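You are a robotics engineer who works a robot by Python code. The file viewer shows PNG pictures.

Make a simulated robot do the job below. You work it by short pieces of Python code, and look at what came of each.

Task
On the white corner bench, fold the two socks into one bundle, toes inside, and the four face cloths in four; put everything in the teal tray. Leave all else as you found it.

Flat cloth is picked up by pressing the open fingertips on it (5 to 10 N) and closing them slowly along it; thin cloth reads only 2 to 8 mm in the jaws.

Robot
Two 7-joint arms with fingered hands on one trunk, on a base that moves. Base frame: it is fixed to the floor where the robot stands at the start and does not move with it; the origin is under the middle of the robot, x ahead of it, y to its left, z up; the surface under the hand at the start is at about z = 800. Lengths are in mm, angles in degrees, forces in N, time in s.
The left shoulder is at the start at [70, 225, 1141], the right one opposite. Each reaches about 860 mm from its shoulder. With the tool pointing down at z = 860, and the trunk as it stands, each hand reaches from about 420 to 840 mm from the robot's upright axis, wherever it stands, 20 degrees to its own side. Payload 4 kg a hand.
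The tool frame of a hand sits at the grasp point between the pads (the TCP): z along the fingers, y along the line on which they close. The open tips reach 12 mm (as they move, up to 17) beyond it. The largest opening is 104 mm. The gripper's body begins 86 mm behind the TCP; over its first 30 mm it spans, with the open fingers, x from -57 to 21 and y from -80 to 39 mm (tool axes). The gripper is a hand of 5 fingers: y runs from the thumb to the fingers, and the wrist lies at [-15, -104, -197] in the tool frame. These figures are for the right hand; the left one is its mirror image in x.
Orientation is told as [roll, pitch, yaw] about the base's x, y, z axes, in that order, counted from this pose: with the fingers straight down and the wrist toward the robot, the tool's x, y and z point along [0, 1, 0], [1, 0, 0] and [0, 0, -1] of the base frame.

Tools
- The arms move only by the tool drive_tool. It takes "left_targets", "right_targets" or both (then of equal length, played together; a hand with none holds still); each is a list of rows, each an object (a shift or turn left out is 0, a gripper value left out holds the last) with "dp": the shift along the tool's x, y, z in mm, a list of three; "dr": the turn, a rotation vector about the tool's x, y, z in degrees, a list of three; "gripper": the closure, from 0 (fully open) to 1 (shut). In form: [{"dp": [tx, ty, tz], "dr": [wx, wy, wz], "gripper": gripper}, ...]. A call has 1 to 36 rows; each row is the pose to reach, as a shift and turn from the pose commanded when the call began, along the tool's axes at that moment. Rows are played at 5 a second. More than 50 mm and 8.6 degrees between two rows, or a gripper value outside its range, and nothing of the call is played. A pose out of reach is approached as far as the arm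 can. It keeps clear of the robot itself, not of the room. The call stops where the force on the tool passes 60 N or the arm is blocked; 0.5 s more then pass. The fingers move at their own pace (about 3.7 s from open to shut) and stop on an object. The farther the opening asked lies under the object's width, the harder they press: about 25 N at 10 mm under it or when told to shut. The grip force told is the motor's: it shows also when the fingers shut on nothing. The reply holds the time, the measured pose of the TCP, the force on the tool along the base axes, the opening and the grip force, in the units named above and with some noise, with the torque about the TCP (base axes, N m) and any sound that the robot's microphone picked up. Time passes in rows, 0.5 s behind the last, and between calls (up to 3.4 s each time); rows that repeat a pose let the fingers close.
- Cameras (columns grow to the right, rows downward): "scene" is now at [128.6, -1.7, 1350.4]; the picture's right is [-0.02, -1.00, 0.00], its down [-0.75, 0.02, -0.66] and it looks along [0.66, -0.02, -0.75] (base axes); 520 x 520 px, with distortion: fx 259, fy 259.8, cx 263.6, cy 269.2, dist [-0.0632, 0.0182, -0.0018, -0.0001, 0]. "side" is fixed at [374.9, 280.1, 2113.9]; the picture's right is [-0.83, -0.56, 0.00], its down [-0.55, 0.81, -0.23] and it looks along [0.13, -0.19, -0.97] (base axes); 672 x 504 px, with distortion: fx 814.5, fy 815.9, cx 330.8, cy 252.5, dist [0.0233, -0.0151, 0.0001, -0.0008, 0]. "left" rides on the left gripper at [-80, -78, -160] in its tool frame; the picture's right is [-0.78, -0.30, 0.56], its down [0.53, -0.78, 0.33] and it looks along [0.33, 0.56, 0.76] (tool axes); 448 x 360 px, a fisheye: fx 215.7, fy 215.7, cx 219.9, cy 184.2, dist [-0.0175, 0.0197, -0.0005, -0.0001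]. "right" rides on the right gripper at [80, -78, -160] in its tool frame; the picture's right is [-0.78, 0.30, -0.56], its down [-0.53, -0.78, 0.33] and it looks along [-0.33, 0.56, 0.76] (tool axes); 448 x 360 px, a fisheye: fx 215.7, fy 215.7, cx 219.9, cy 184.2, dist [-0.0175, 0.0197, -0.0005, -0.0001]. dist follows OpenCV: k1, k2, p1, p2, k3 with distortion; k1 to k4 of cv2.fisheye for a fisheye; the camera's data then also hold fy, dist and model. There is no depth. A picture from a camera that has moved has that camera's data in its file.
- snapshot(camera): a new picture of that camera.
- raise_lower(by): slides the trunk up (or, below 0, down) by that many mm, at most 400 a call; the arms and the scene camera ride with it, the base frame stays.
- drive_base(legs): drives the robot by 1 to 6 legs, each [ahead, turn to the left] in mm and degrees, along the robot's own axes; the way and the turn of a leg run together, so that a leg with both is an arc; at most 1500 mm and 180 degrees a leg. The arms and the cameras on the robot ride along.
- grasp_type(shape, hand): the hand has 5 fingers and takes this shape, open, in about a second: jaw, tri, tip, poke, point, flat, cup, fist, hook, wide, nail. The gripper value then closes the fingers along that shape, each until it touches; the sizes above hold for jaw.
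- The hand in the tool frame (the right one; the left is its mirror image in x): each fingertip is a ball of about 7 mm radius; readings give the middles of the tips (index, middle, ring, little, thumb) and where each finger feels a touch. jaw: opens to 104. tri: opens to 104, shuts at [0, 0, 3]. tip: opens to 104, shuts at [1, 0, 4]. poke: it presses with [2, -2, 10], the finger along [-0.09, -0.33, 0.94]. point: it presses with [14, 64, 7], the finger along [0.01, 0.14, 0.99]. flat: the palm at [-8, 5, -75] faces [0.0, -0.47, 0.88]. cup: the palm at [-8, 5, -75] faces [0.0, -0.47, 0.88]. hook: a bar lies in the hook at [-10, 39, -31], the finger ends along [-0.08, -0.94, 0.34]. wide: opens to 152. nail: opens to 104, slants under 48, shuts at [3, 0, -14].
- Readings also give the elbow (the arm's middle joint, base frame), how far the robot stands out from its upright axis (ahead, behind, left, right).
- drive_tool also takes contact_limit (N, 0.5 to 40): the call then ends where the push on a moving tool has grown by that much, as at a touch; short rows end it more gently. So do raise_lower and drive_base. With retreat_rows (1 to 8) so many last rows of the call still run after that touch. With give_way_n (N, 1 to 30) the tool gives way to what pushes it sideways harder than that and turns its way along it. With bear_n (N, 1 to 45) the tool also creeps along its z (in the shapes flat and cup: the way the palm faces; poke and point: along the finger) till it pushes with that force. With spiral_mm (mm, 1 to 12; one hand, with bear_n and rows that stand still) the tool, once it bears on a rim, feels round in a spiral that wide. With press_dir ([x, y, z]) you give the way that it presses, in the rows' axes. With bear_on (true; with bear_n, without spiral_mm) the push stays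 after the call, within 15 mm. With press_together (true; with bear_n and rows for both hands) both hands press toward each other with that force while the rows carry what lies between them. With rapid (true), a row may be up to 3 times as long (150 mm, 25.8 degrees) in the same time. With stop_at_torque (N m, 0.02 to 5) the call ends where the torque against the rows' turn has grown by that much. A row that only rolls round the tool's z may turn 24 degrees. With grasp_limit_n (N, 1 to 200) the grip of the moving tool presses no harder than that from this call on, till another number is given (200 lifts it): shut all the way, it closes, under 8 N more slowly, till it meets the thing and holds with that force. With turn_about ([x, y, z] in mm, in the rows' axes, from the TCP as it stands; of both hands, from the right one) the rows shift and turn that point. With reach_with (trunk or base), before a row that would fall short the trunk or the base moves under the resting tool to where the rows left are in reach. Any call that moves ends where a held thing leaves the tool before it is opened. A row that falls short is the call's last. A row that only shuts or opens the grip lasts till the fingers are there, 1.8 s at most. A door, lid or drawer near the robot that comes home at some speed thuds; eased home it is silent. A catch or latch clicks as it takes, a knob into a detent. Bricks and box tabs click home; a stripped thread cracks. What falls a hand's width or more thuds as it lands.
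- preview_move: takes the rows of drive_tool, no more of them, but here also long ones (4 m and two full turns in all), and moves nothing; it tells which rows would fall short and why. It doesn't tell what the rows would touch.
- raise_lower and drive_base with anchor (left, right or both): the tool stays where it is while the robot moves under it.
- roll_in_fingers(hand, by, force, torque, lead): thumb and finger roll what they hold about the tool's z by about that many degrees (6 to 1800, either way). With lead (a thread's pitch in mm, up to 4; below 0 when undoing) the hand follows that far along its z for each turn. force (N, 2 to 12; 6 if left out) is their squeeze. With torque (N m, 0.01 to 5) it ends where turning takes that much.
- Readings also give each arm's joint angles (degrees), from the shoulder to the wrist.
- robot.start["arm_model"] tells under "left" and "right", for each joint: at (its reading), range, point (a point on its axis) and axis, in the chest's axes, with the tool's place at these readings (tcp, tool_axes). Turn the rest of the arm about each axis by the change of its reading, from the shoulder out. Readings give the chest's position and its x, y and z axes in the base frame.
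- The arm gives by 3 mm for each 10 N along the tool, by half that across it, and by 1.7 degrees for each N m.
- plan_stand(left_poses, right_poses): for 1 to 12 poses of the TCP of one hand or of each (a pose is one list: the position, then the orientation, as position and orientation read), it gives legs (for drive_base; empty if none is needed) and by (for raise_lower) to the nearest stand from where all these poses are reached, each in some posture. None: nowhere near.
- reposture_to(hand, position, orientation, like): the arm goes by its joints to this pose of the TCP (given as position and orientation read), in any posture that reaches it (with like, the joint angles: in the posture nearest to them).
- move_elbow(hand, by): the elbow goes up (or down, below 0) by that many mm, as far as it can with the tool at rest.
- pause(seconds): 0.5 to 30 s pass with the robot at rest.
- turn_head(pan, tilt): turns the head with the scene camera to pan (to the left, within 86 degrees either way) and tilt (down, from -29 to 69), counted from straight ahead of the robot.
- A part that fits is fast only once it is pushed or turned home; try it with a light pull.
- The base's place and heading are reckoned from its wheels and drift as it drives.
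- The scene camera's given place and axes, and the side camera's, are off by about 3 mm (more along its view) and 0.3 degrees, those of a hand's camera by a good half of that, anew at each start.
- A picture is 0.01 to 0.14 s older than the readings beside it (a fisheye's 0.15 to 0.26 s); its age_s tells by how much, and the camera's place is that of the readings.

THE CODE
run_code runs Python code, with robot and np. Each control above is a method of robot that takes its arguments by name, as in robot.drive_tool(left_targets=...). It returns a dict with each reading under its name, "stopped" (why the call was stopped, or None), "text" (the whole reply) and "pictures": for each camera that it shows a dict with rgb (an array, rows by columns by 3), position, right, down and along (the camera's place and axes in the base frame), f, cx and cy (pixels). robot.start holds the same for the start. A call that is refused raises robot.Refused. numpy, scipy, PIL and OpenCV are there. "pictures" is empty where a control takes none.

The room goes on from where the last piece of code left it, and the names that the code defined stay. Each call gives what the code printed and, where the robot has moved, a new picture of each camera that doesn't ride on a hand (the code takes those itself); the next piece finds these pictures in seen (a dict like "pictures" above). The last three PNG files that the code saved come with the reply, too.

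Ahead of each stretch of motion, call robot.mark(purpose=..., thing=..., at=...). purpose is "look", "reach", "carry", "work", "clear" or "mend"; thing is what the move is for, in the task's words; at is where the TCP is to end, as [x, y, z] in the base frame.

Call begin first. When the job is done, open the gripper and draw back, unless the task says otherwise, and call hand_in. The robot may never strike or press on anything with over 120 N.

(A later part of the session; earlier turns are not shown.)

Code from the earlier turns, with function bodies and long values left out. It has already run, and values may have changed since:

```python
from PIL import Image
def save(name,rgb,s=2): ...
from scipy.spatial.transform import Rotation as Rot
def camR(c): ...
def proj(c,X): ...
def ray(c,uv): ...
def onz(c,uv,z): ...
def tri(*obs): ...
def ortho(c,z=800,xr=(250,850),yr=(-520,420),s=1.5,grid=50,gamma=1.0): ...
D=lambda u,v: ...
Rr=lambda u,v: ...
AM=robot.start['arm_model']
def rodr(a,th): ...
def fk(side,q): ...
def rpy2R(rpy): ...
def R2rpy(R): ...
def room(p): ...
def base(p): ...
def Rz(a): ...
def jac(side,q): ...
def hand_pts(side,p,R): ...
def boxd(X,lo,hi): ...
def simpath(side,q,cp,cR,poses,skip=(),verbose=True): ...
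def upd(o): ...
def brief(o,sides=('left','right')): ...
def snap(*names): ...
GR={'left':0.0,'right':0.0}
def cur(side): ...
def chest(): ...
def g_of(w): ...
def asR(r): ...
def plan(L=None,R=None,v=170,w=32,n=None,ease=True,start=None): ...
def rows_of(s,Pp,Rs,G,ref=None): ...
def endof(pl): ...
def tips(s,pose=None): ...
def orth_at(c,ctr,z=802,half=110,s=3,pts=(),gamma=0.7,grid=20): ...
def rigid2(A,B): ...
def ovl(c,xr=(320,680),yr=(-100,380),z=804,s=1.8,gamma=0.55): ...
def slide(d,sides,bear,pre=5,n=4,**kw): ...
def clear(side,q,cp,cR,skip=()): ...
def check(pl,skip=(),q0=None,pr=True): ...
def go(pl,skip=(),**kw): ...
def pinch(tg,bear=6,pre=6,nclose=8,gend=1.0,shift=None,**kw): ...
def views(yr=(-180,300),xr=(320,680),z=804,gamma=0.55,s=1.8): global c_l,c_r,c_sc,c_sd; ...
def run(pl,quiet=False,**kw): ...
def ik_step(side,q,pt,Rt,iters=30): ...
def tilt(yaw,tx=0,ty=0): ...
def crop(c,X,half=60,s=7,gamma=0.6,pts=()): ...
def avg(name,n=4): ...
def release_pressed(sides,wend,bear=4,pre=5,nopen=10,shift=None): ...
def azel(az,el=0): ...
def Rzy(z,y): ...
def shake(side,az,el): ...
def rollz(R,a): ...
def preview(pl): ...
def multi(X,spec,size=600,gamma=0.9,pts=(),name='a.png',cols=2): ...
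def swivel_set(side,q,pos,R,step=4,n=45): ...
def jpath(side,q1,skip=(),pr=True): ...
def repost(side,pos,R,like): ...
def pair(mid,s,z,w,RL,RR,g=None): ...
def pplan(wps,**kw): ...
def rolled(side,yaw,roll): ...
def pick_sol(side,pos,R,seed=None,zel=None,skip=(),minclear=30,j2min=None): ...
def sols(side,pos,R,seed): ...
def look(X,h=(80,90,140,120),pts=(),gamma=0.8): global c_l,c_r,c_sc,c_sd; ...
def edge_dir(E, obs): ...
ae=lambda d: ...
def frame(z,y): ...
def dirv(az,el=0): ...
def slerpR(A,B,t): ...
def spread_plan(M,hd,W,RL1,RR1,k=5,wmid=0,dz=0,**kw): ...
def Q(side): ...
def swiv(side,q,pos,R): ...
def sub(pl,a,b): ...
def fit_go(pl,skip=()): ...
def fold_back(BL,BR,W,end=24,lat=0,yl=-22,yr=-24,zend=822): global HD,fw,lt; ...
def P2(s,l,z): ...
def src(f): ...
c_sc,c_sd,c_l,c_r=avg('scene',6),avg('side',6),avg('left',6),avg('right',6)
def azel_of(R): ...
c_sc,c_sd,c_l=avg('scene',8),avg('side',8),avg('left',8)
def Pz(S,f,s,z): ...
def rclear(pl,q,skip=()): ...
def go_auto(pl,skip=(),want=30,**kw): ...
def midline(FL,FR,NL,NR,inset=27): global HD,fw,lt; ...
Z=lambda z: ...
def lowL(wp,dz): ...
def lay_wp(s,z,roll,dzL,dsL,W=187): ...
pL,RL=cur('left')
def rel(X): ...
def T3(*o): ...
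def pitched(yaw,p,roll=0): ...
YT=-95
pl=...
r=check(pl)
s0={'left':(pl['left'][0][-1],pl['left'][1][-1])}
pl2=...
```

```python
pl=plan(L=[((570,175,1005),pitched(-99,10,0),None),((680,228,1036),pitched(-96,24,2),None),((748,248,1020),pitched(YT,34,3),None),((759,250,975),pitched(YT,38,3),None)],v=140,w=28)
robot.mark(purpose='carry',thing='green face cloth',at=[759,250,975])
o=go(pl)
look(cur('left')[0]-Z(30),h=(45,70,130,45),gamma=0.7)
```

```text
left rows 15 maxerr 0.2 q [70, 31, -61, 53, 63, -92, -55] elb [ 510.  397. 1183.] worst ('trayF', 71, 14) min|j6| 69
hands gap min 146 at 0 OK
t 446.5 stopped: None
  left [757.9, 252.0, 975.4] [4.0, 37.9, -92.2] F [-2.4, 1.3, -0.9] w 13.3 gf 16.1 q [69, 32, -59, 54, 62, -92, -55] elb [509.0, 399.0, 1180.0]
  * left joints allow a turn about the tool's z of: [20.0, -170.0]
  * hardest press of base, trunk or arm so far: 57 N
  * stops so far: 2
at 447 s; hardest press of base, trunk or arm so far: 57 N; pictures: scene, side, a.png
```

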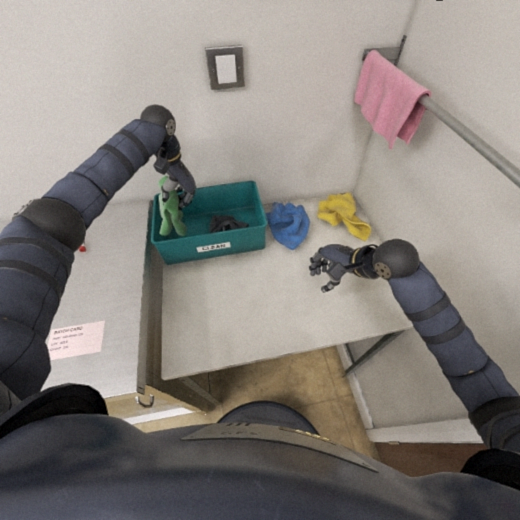

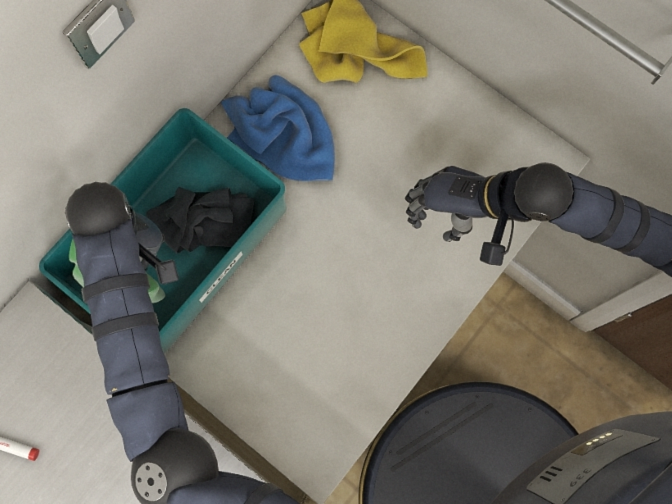

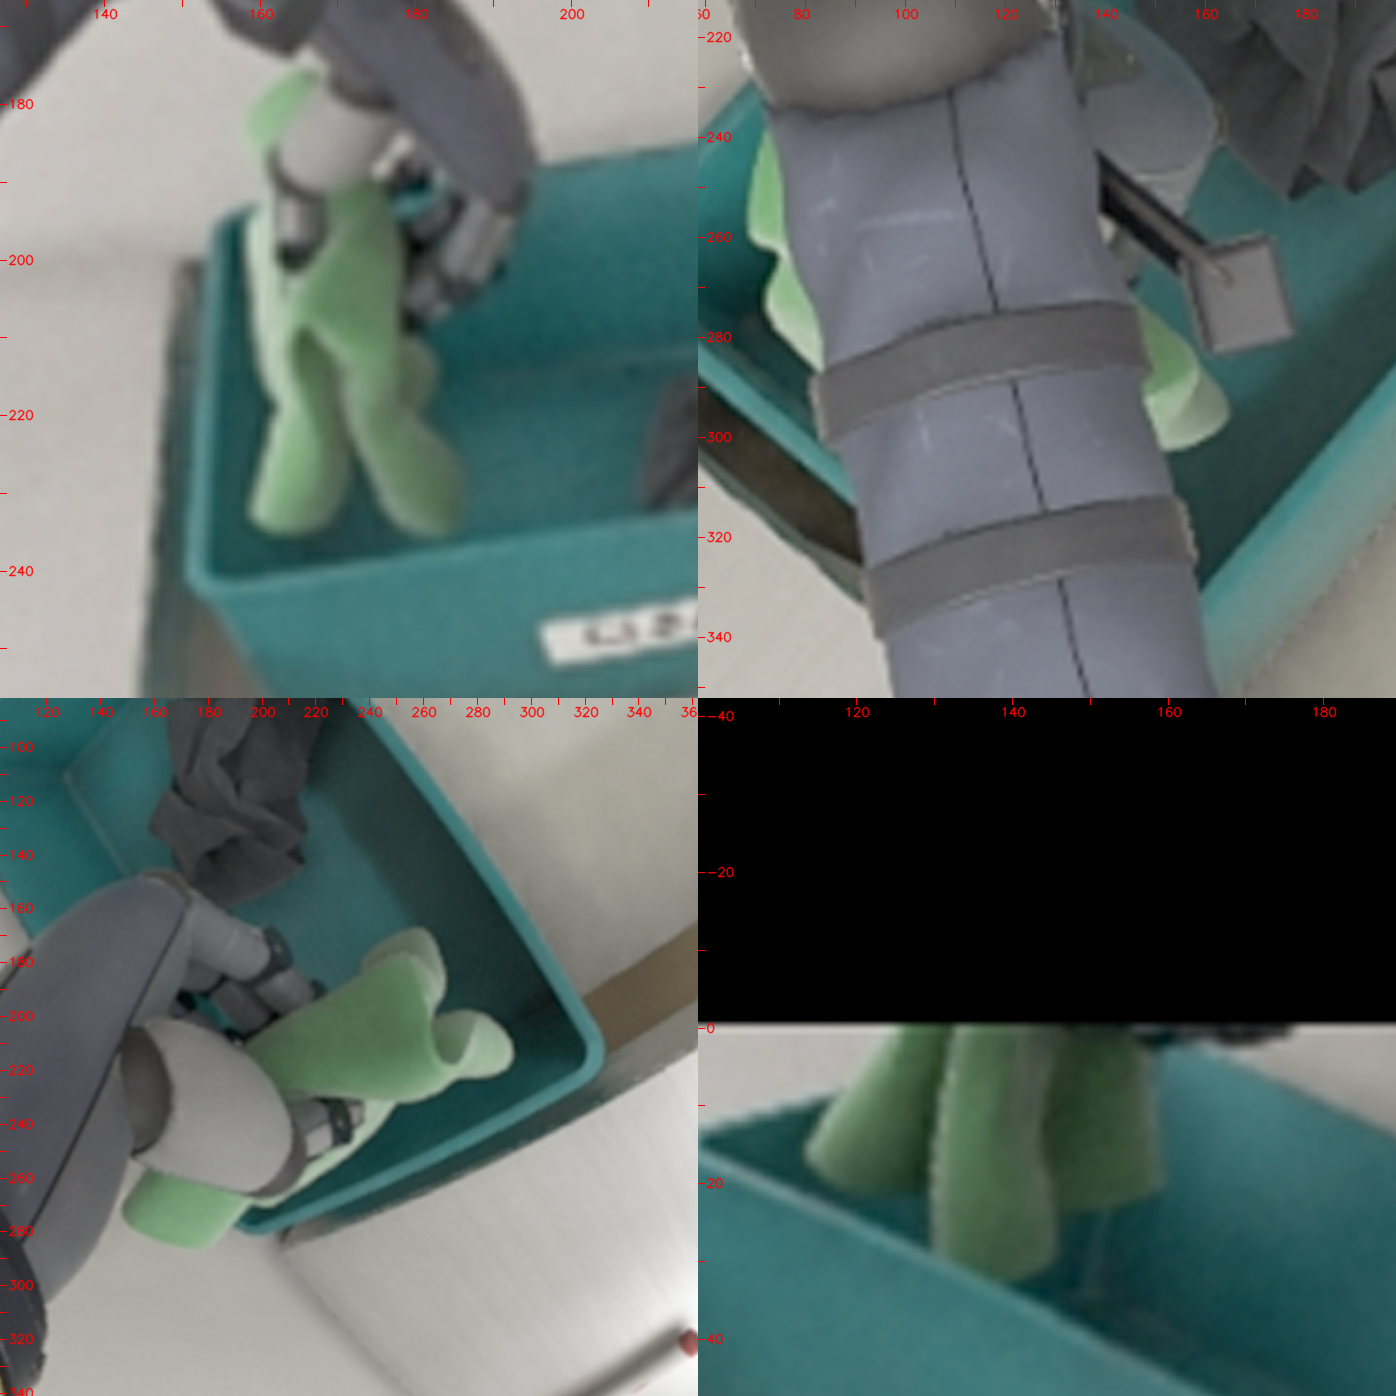

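```python
print(tri((c_sc,(183,235)),(c_l,(257,168)),(c_r,(137,32))))
print(tri((c_sc,(162,235)),(c_sd,(156,302)),(c_l,(292,213)),(c_r,(116,19))))
print(tri((c_sd,(72,273)),(c_l,(207,269))))
print(tri((c_sd,(70,258)),(c_sc,(160,182)),(c_l,(158,281))))
print(tri((c_sc,(181,217)),(c_r,(158,21))))
print(cur('left')[0], tips('left').round())
```

```text
(array([723.6, 236.1, 884.6]), [1.5, 1.0, 1.9])
(array([711.4, 280.5, 915.8]), [4.8, 20.4, 15.1, 4.2])
(array([832.9, 288.1, 949. ]), [1.6, 2.0])
(array([ 830.6,  263.5, 1007.1]), [5.5, 1.9, 11.2])
(array([792. , 233.3, 895.4]), [1.6, 2.2])
[757.9 252.  975.4] [[752. 246. 966.]
 [769. 243. 966.]
 [785. 240. 971.]
 [799. 232. 981.]
 [757. 262. 980.]]
at 447 s; hardest press of base, trunk or arm so far: 57 N; pictures: none, as the robot has not moved
```

```python
pl=plan(L=[((761,268,930),pitched(YT,38,3),None),((761,271,895),pitched(YT,38,3),None),((759,248,887),pitched(YT,34,3),None),((757,220,871),pitched(YT,26,3),None),((755,199,848),pitched(YT,18,3),None),((754,193,836),pitched(YT,15,3),None)],v=75,w=24)
robot.mark(purpose='carry',thing='green face cloth',at=[754,193,836])
o=go(pl)
look(cur('left')[0]+[0,25,-15],h=(45,80,140,0),gamma=0.7)
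```

```text
left rows 14 maxerr 0.1 q [58, 25, -50, 36, 74, -69, -73] elb [ 487.  371. 1120.] worst ('trayL', 18, 5) min|j6| 69
hands gap min 331 at 13 OK
t 449.8 stopped: None
  left [754.7, 192.7, 836.0] [3.4, 15.0, -94.3] F [0.5, 2.2, 0.3] w 12.2 gf 17.0 q [58, 24, -50, 36, 74, -69, -73] elb [487.0, 370.0, 1121.0]
  * left joints allow a turn about the tool's z of: [10.0, -160.0]
  * hardest press of base, trunk or arm so far: 57 N
  * stops so far: 2
at 450 s; hardest press of base, trunk or arm so far: 57 N; pictures: scene, side, a.png
```

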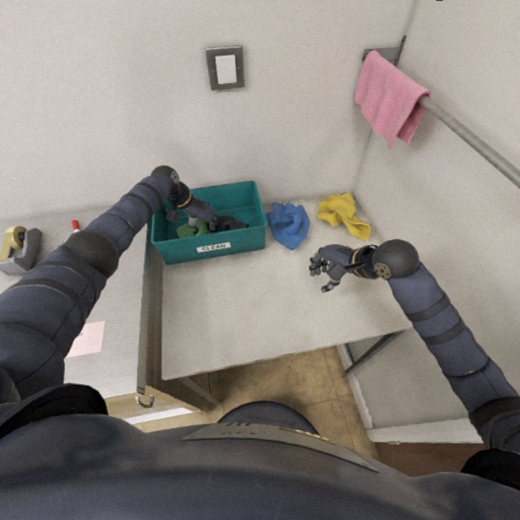

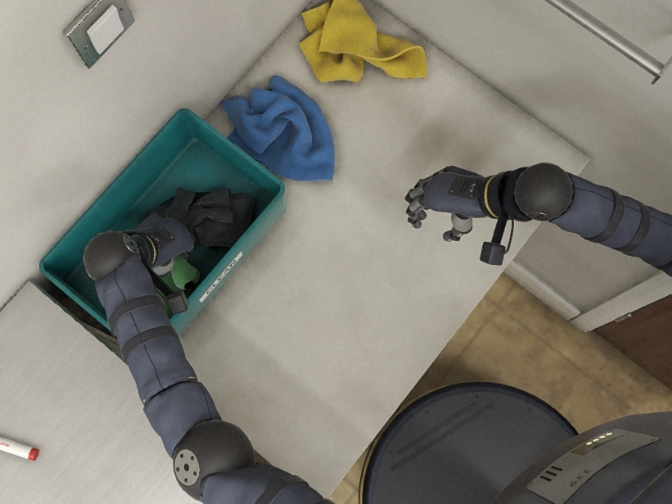

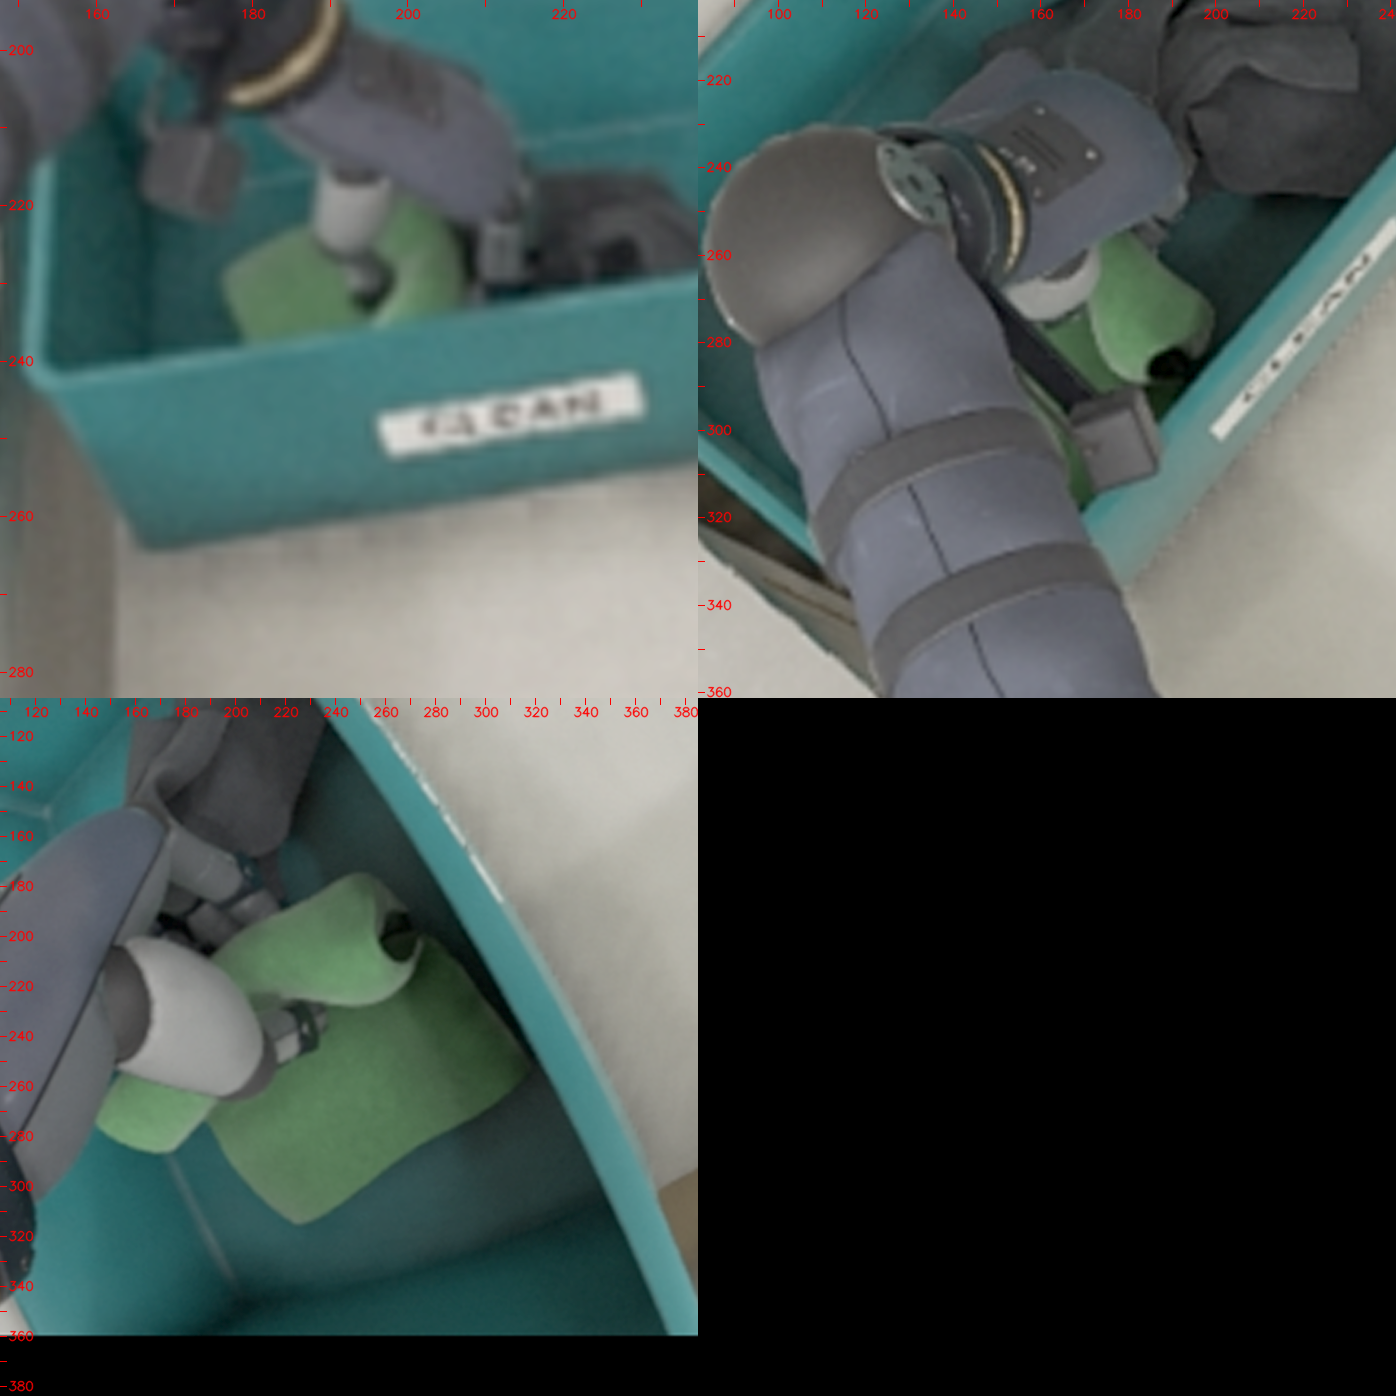

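```python
for px in [(317,255),(226,314),(275,283)]: print(px,[np.round(onz(c_l,px,z)) for z in (812,825)])
print(tri((c_l,(226,314)),(c_sc,(176.5,228))))
print('floor corner',np.round(onz(c_l,(203,345),804)), np.round(onz(c_l,(300,326),804)))
im=crop(c_l,np.array([750,215,815.]),half=100,s=6.5,gamma=0.5); Image.fromarray(im).save('a.png')
```

```text
(317, 255) [array([706., 262., 812.]), array([704., 260., 825.])]
(226, 314) [array([824., 272., 812.]), array([814., 269., 825.])]
(275, 283) [array([755., 264., 812.]), array([749., 262., 825.])]
(array([805.5, 265.8, 835.2]), [1.2, 0.4])
floor corner [893. 303. 804.] [760. 321. 804.]
at 450 s; hardest press of base, trunk or arm so far: 57 N; pictures: a.png
```

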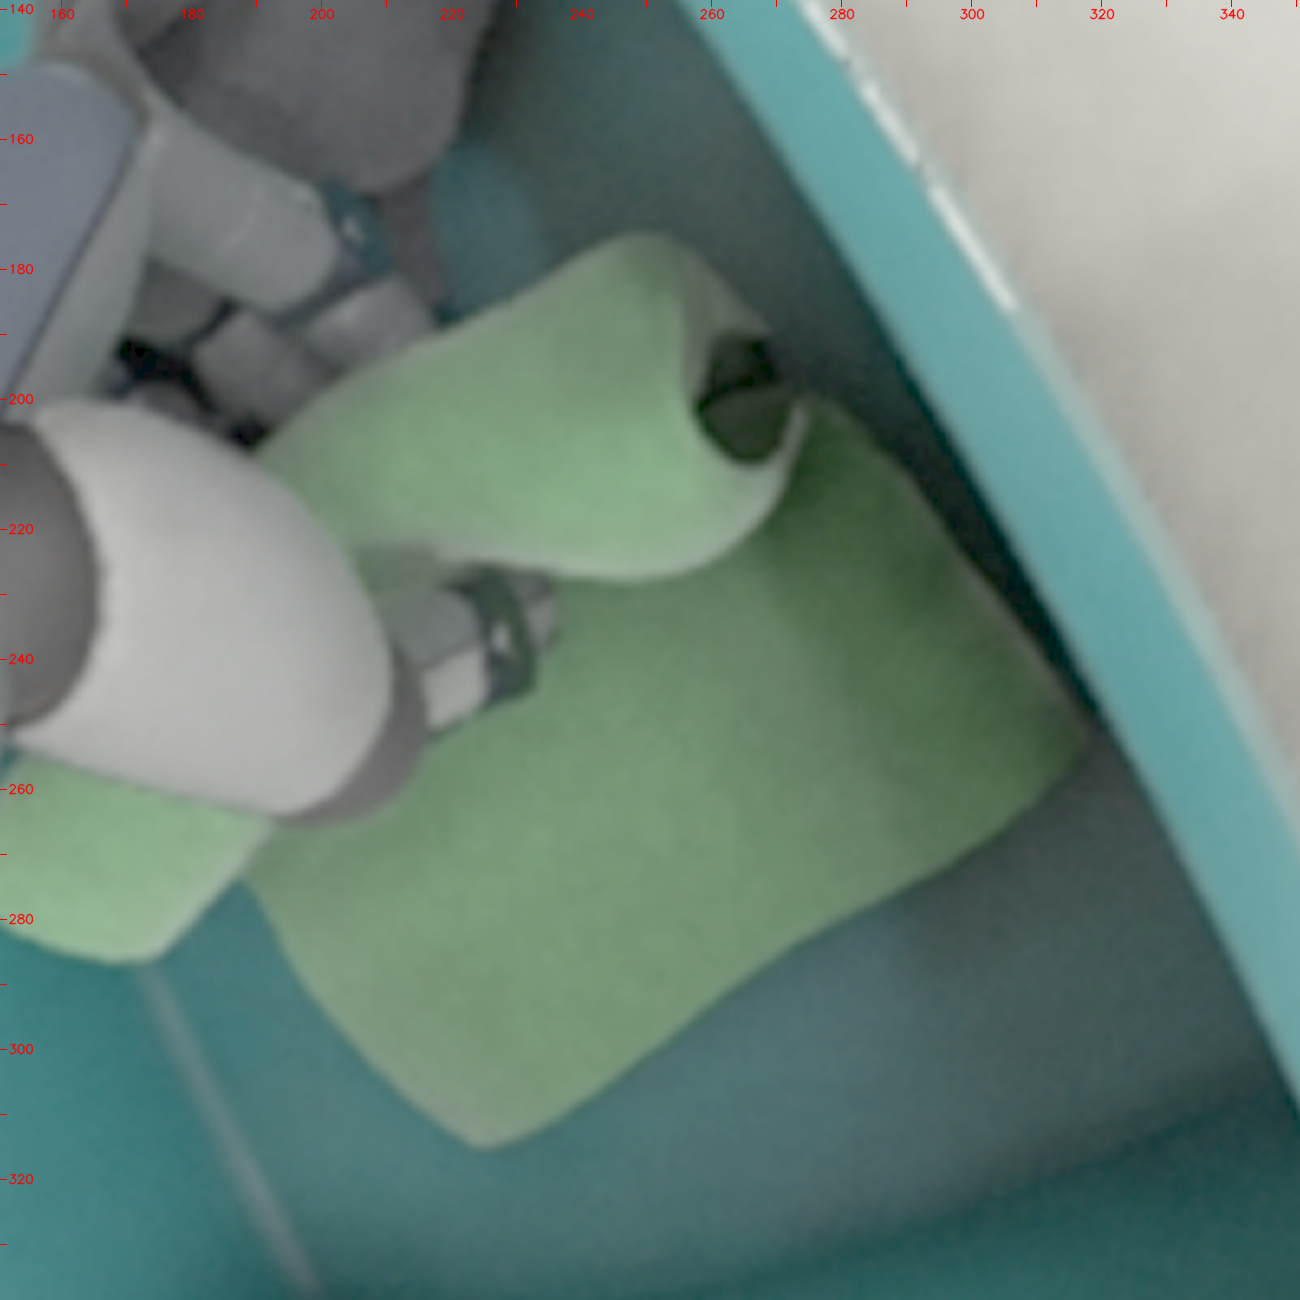

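```python
pl=plan(L=[((762,232,828),pitched(YT,14,3),None)],v=55)
robot.mark(purpose='carry',thing='green face cloth',at=[762,232,828])
o=go(pl)
look(cur('left')[0]+[0,15,-15],h=(45,80,130,0),gamma=0.6)
```

```text
left rows 6 maxerr 0.1 q [57, 27, -48, 33, 76, -69, -79] elb [ 486.  386. 1121.] worst ('trayL', 38, 5) min|j6| 69
hands gap min 334 at 0 OK
t 451.5 stopped: None
  left [761.4, 232.0, 829.3] [3.2, 14.0, -93.8] F [0.1, -1.7, 2.7] w 12.6 gf 16.4 q [57, 27, -48, 34, 76, -70, -78] elb [485.0, 388.0, 1120.0]
  * left joints allow a turn about the tool's z of: [0.0, -160.0]
  * hardest press of base, trunk or arm so far: 57 N
  * stops so far: 2
at 452 s; hardest press of base, trunk or arm so far: 57 N; pictures: scene, side, a.png
```

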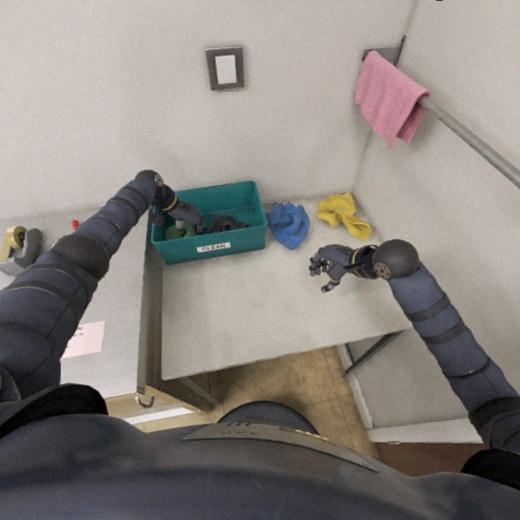

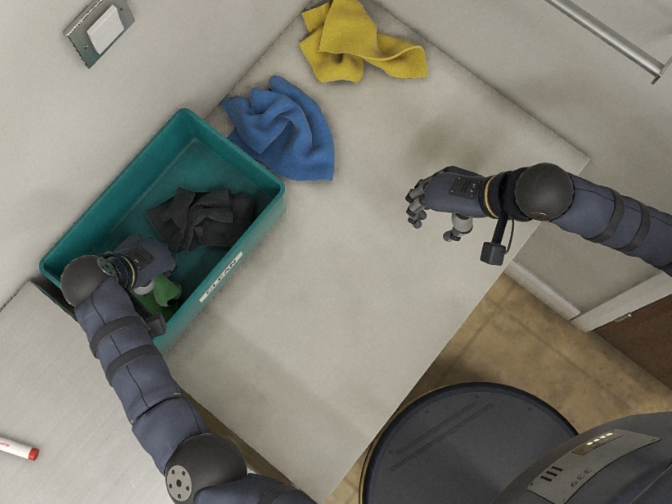

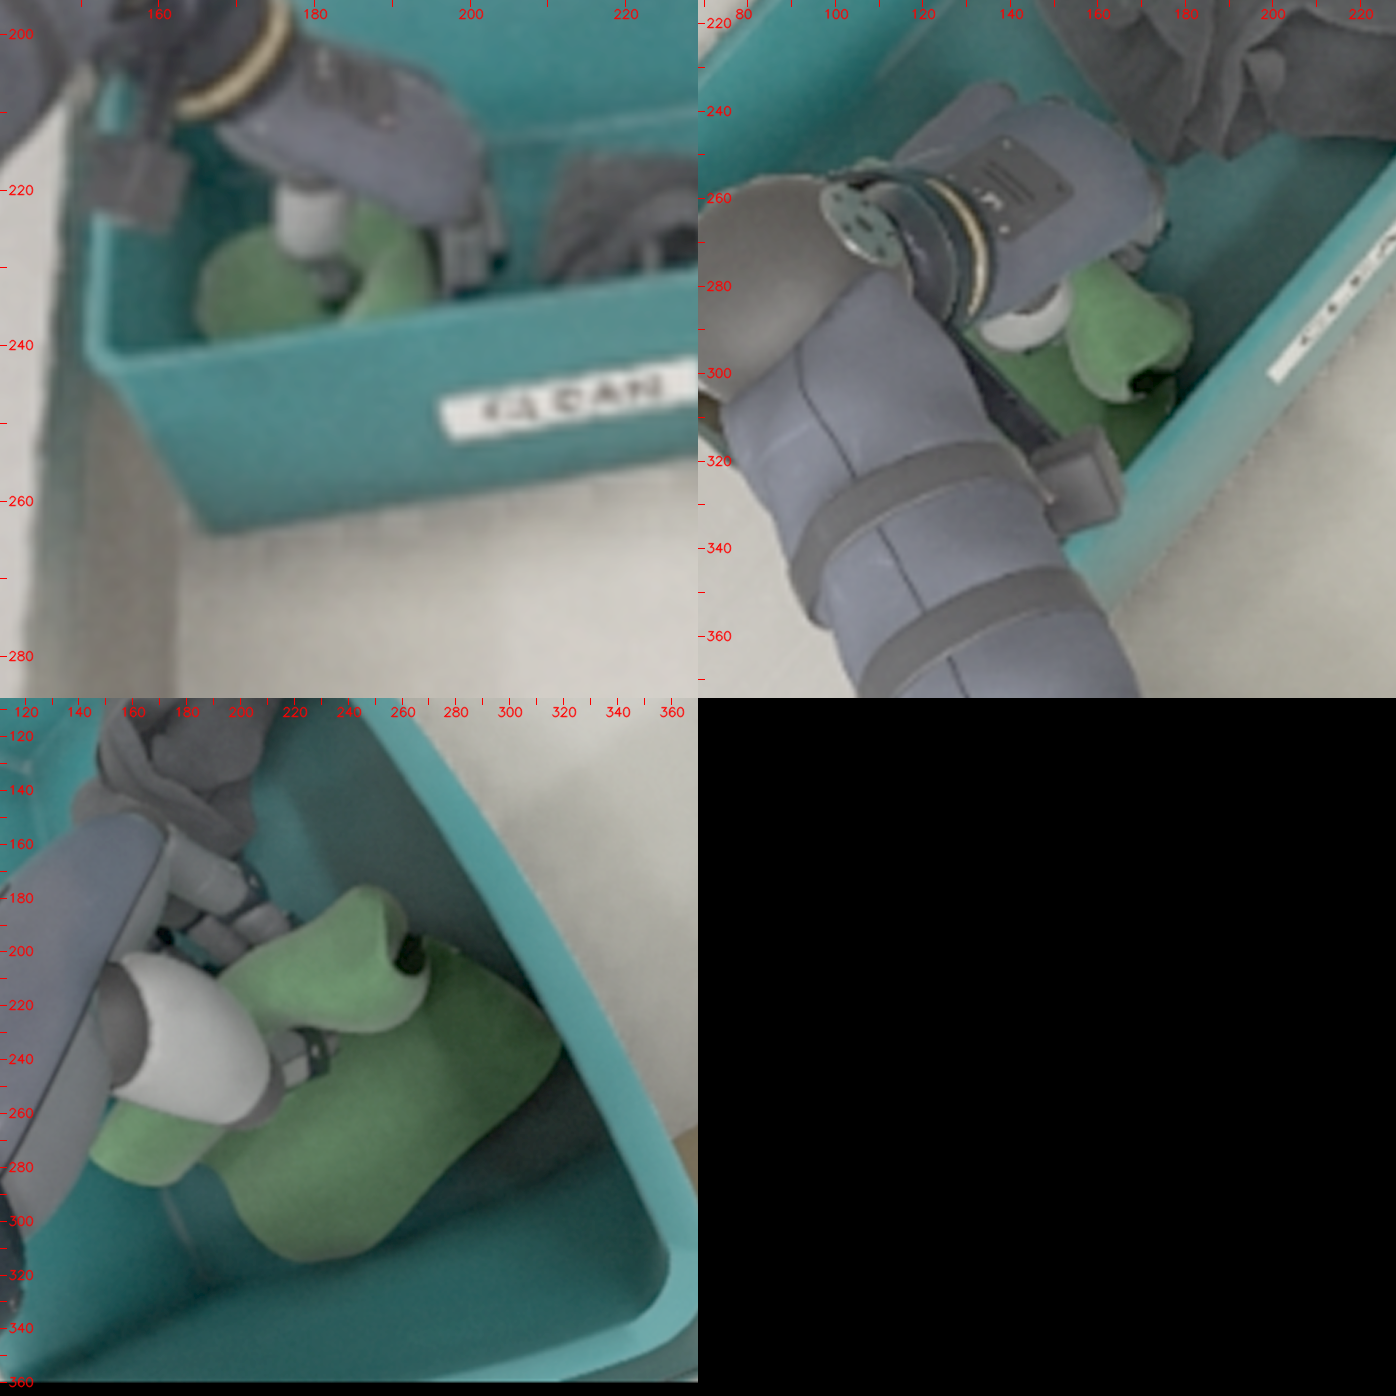

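```python
for px in [(318,235),(275,283),(250,310),(220,314),(198,295)]: print(px,[np.round(onz(c_l,px,z)) for z in (812,830,845)])
print(tri((c_l,(222,314)),(c_sc,(167,229))))
im=crop(c_l,np.array([765,245,815.]),half=100,s=6.5,gamma=0.5); Image.fromarray(im).save('a.png')
```

```text
(318, 235) [array([701., 285., 812.]), array([698., 284., 830.]), array([696., 283., 845.])]
(275, 283) [array([757., 302., 812.]), array([749., 299., 830.]), array([743., 297., 845.])]
(250, 310) [array([795., 316., 812.]), array([784., 312., 830.]), array([774., 309., 845.])]
(220, 314) [array([831., 307., 812.]), array([816., 304., 830.]), array([803., 302., 845.])]
(198, 295) [array([845., 277., 812.]), array([829., 277., 830.]), array([815., 277., 845.])]
(array([817.1, 301.6, 826.9]), [3.9, 1.2])
at 452 s; hardest press of base, trunk or arm so far: 57 N; pictures: a.png
```

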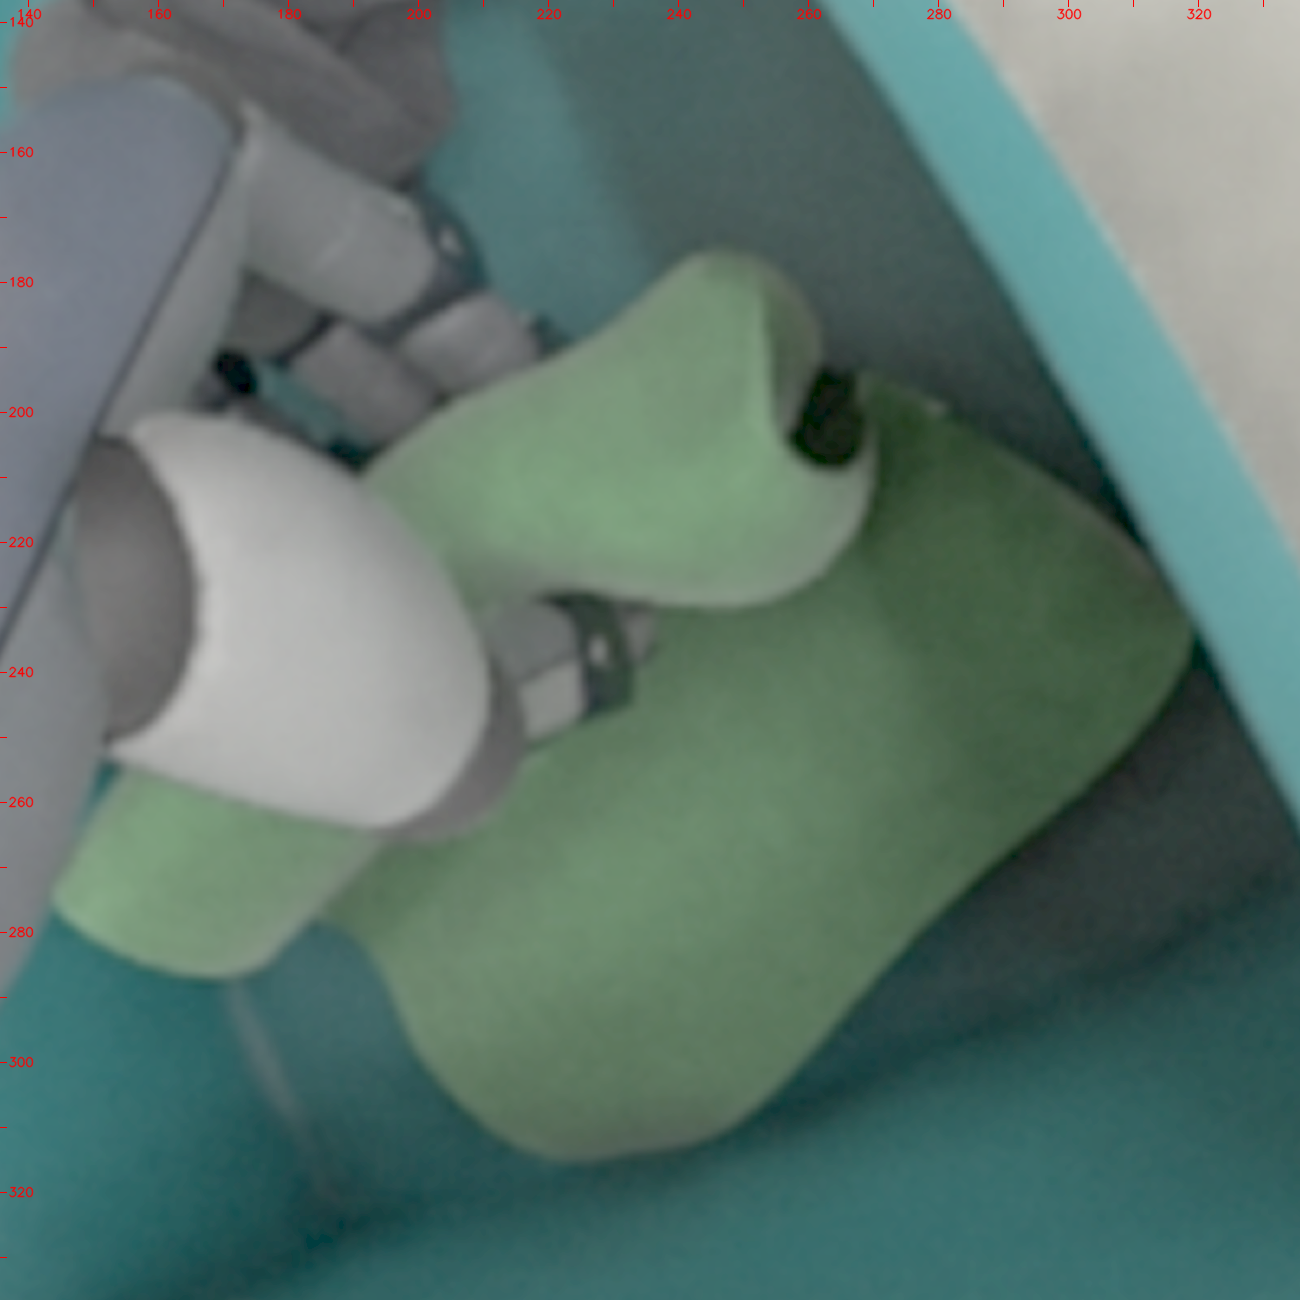

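```python
GRs=GR['left']
pl=plan(L=[((764,222,831),pitched(YT,13,3),g_of(8)),((762,196,836),pitched(YT,9,3),g_of(56))],n=10,ease=False)
robot.mark(purpose='clear',thing='green face cloth',at=[762,196,836])
o=go(pl)
look(np.array([765,225,815.]),h=(45,80,130,0),gamma=0.6)
```

```text
left rows 10 maxerr 0.1 q [58, 24, -46, 29, 79, -69, -82] elb [ 488.  367. 1124.] worst ('trayL', 44, 0) min|j6| 69
hands gap min 344 at 9 OK
t 453.9 stopped: None
  left [762.0, 195.5, 834.6] [2.7, 9.0, -94.8] F [-0.9, 1.8, -0.9] w 54.4 gf 0.1 q [58, 23, -45, 28, 78, -69, -82] elb [489.0, 364.0, 1124.0]
  * left joints allow a turn about the tool's z of: [0.0, -160.0]
  * hardest press of base, trunk or arm so far: 57 N
  * stops so far: 2
at 454 s; hardest press of base, trunk or arm so far: 57 N; pictures: scene, side, a.png
```

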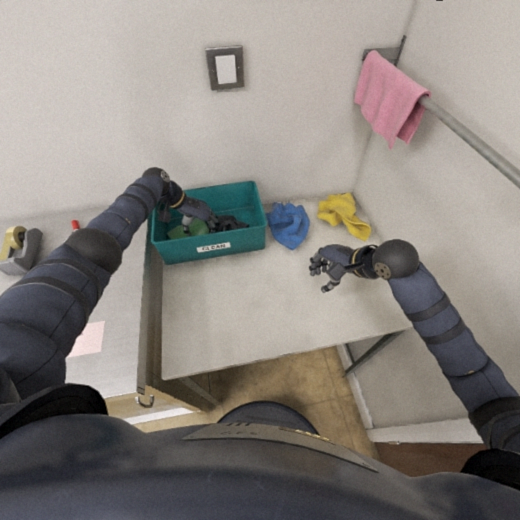

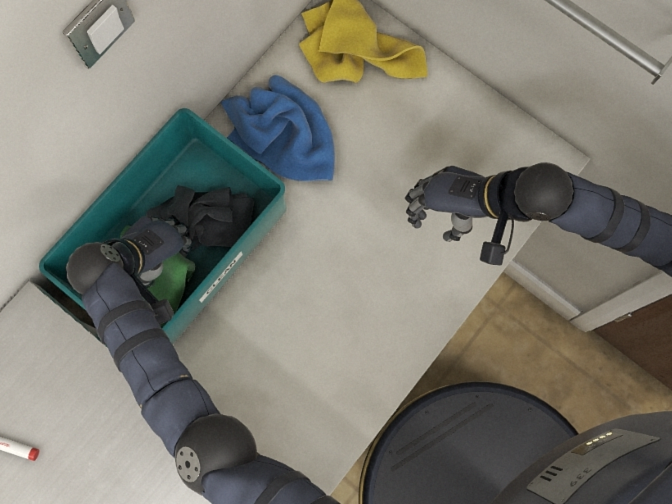

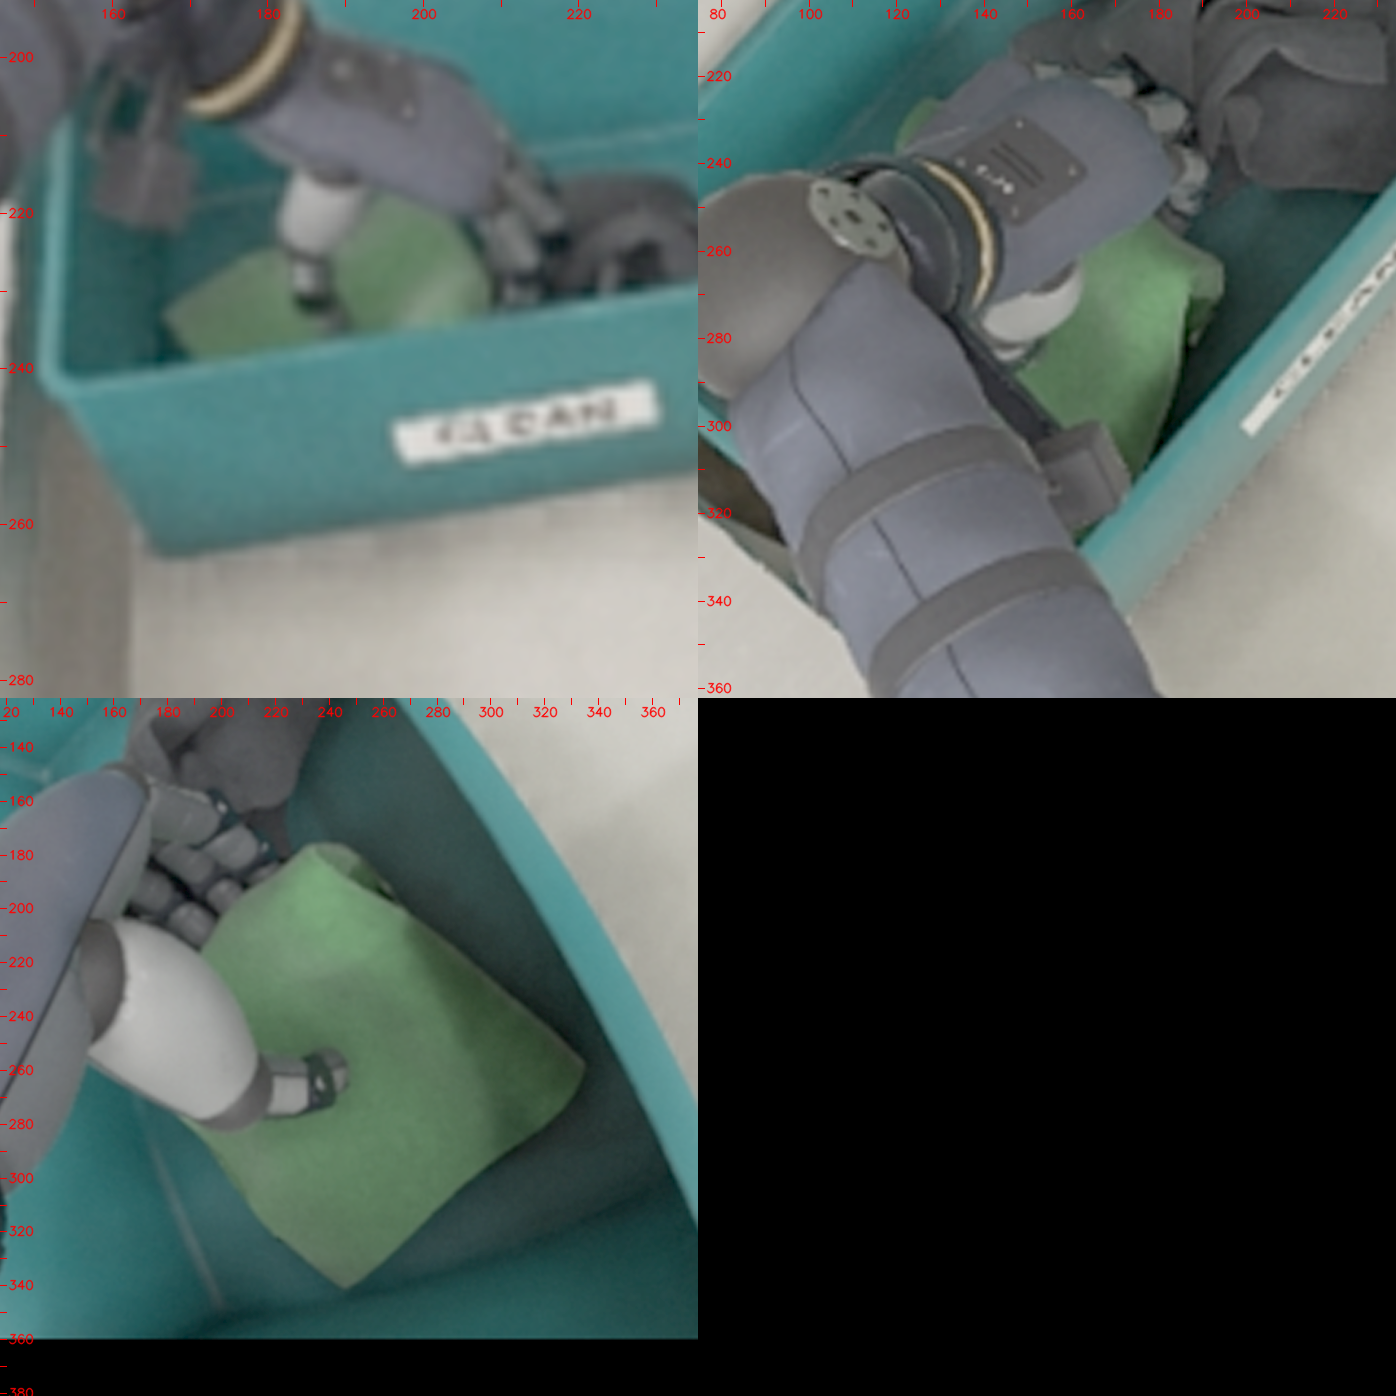

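```python
pl=plan(L=[((761,180,848),pitched(YT,6,3),g_of(62)),((758,168,872),pitched(YT,5,3),g_of(66)),((750,172,935),pitched(YT,5,3),g_of(60))],v=70)
robot.mark(purpose='clear',thing='green face cloth',at=[750,172,935])
o=go(pl)
look(np.array([765,225,815.]),h=(45,80,110,0),gamma=0.6)
```

```text
left rows 10 maxerr 0.1 q [58, 31, -44, 52, 80, -77, -66] elb [ 491.  410. 1135.] worst ('trayF', 50, 0) min|j6| 69
hands gap min 323 at 8 OK
t 456.2 stopped: None
  left [750.1, 172.7, 935.6] [2.9, 5.1, -94.8] F [-1.5, 0.7, -0.9] w 60.3 gf 0.0 q [59, 32, -45, 52, 81, -76, -66] elb [492.0, 411.0, 1138.0]
  * left joints allow a turn about the tool's z of: [20.0, -180.0]
  * hardest press of base, trunk or arm so far: 57 N
  * stops so far: 2
at 456 s; hardest press of base, trunk or arm so far: 57 N; pictures: scene, side, a.png
```

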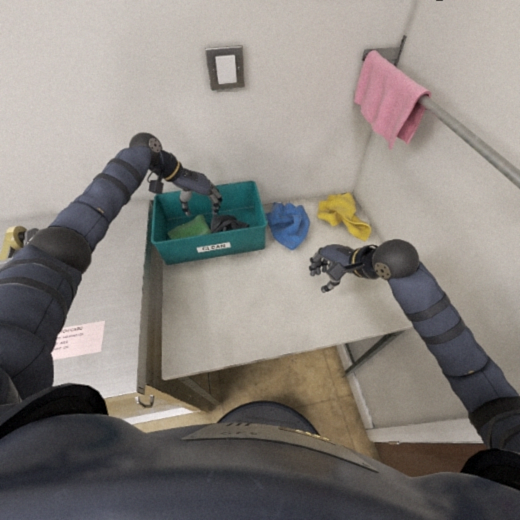

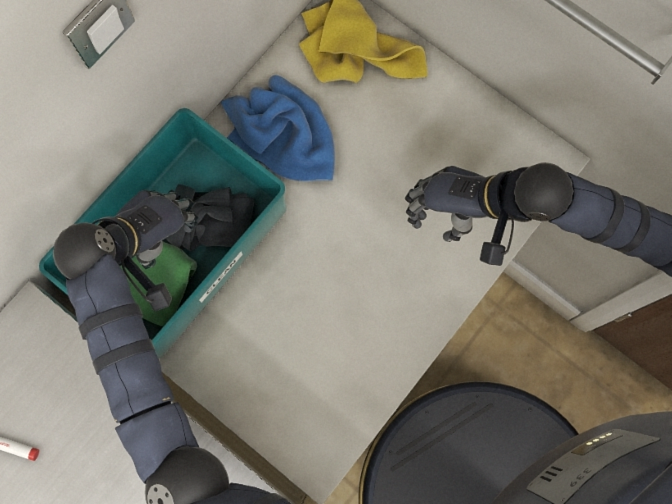

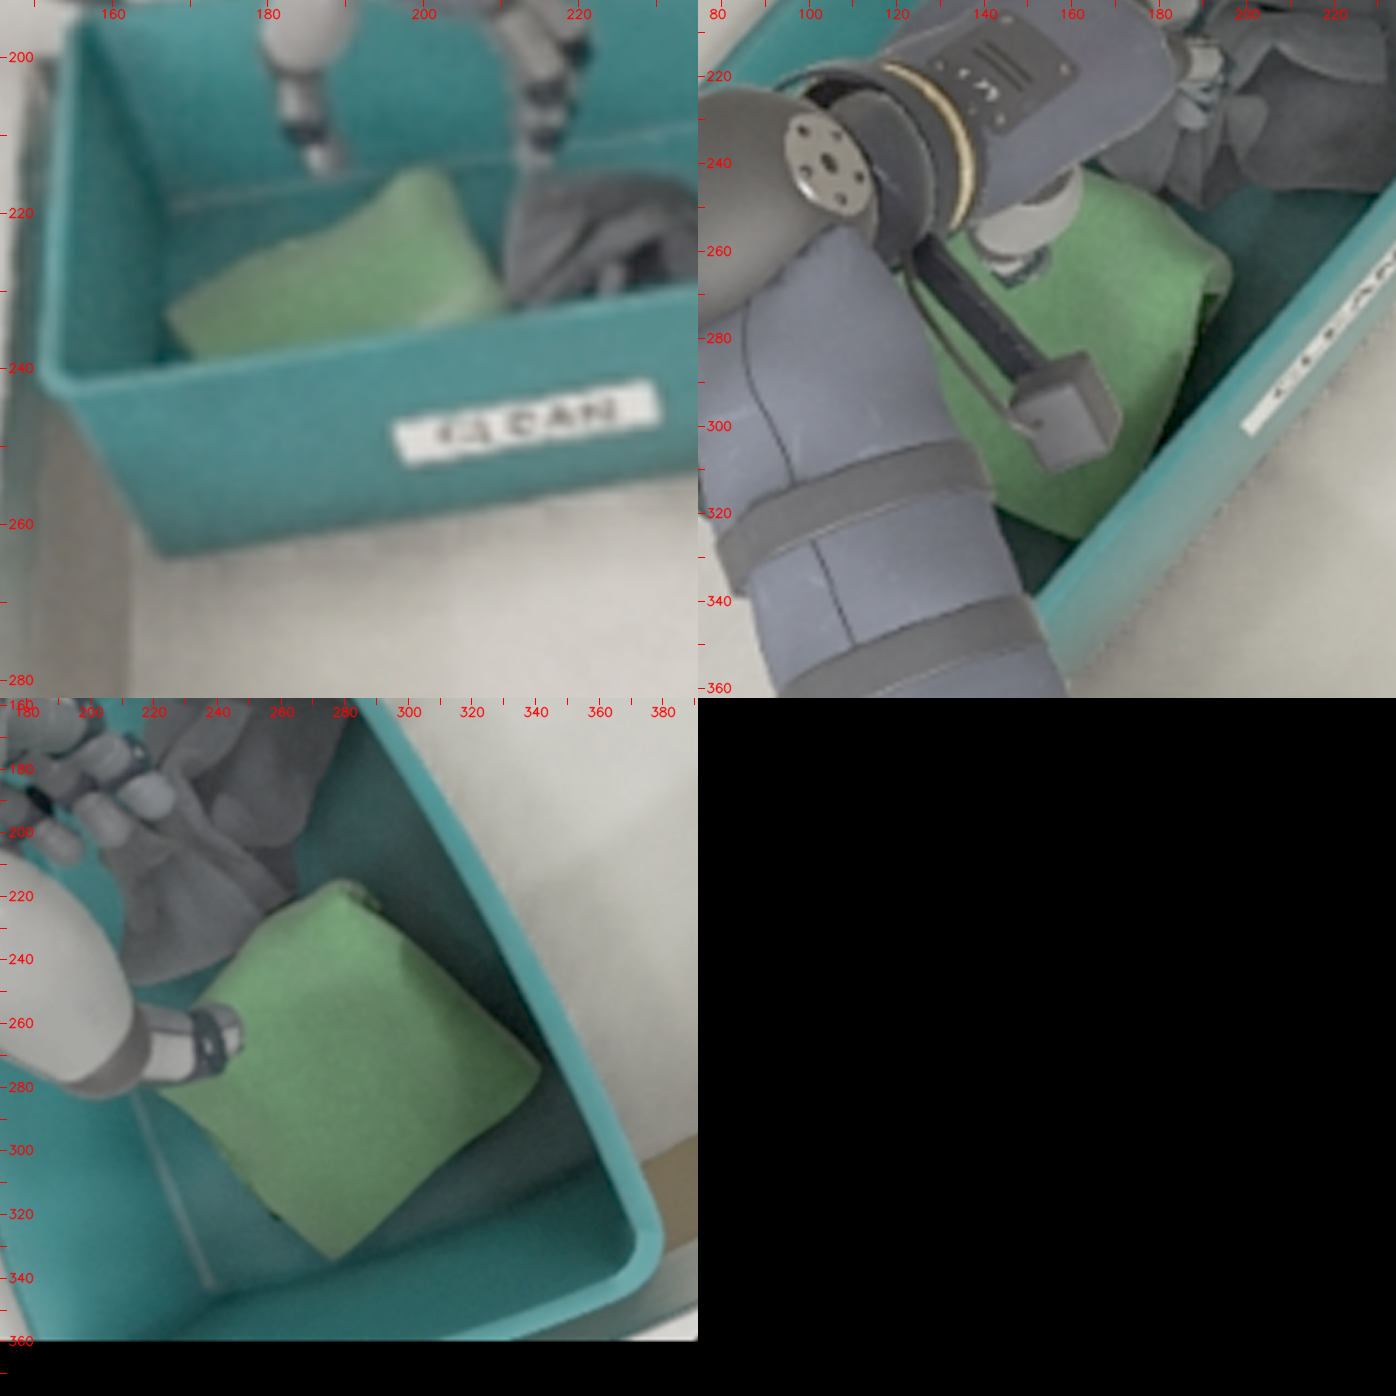

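```python
print('near fold corner',tri((c_l,(280,218)),(c_sd,(190,268))))
print('near edge corner',tri((c_l,(341,275)),(c_sd,(162,326))))
print('far edge corner',tri((c_l,(276,334)),(c_sc,(167,233))))
print('far fold',tri((c_l,(221,281)),(c_sc,(198,214))))
print('bottom corner',onz(c_l,(257,320),808))
c_l=avg('left',8); c_sd=avg('side',8); c_sc=avg('scene',8)
multi(np.array([770,90,820.]),[(c_sc,30),(c_sd,65),(c_l,70)],size=640,gamma=0.45,cols=3)
```

```text
near fold corner (array([721.4, 176.6, 859.6]), [0.4, 0.3])
near edge corner (array([699.8, 272.1, 859.3]), [3.5, 2.4])
far edge corner (array([827.8, 307.6, 799.4]), [1.1, 0.5])
far fold (array([864.9, 191.1, 817.4]), [3.6, 1.6])
bottom corner [840.3240308  275.66171575 808.        ]
at 456 s; hardest press of base, trunk or arm so far: 57 N; pictures: a.png
```

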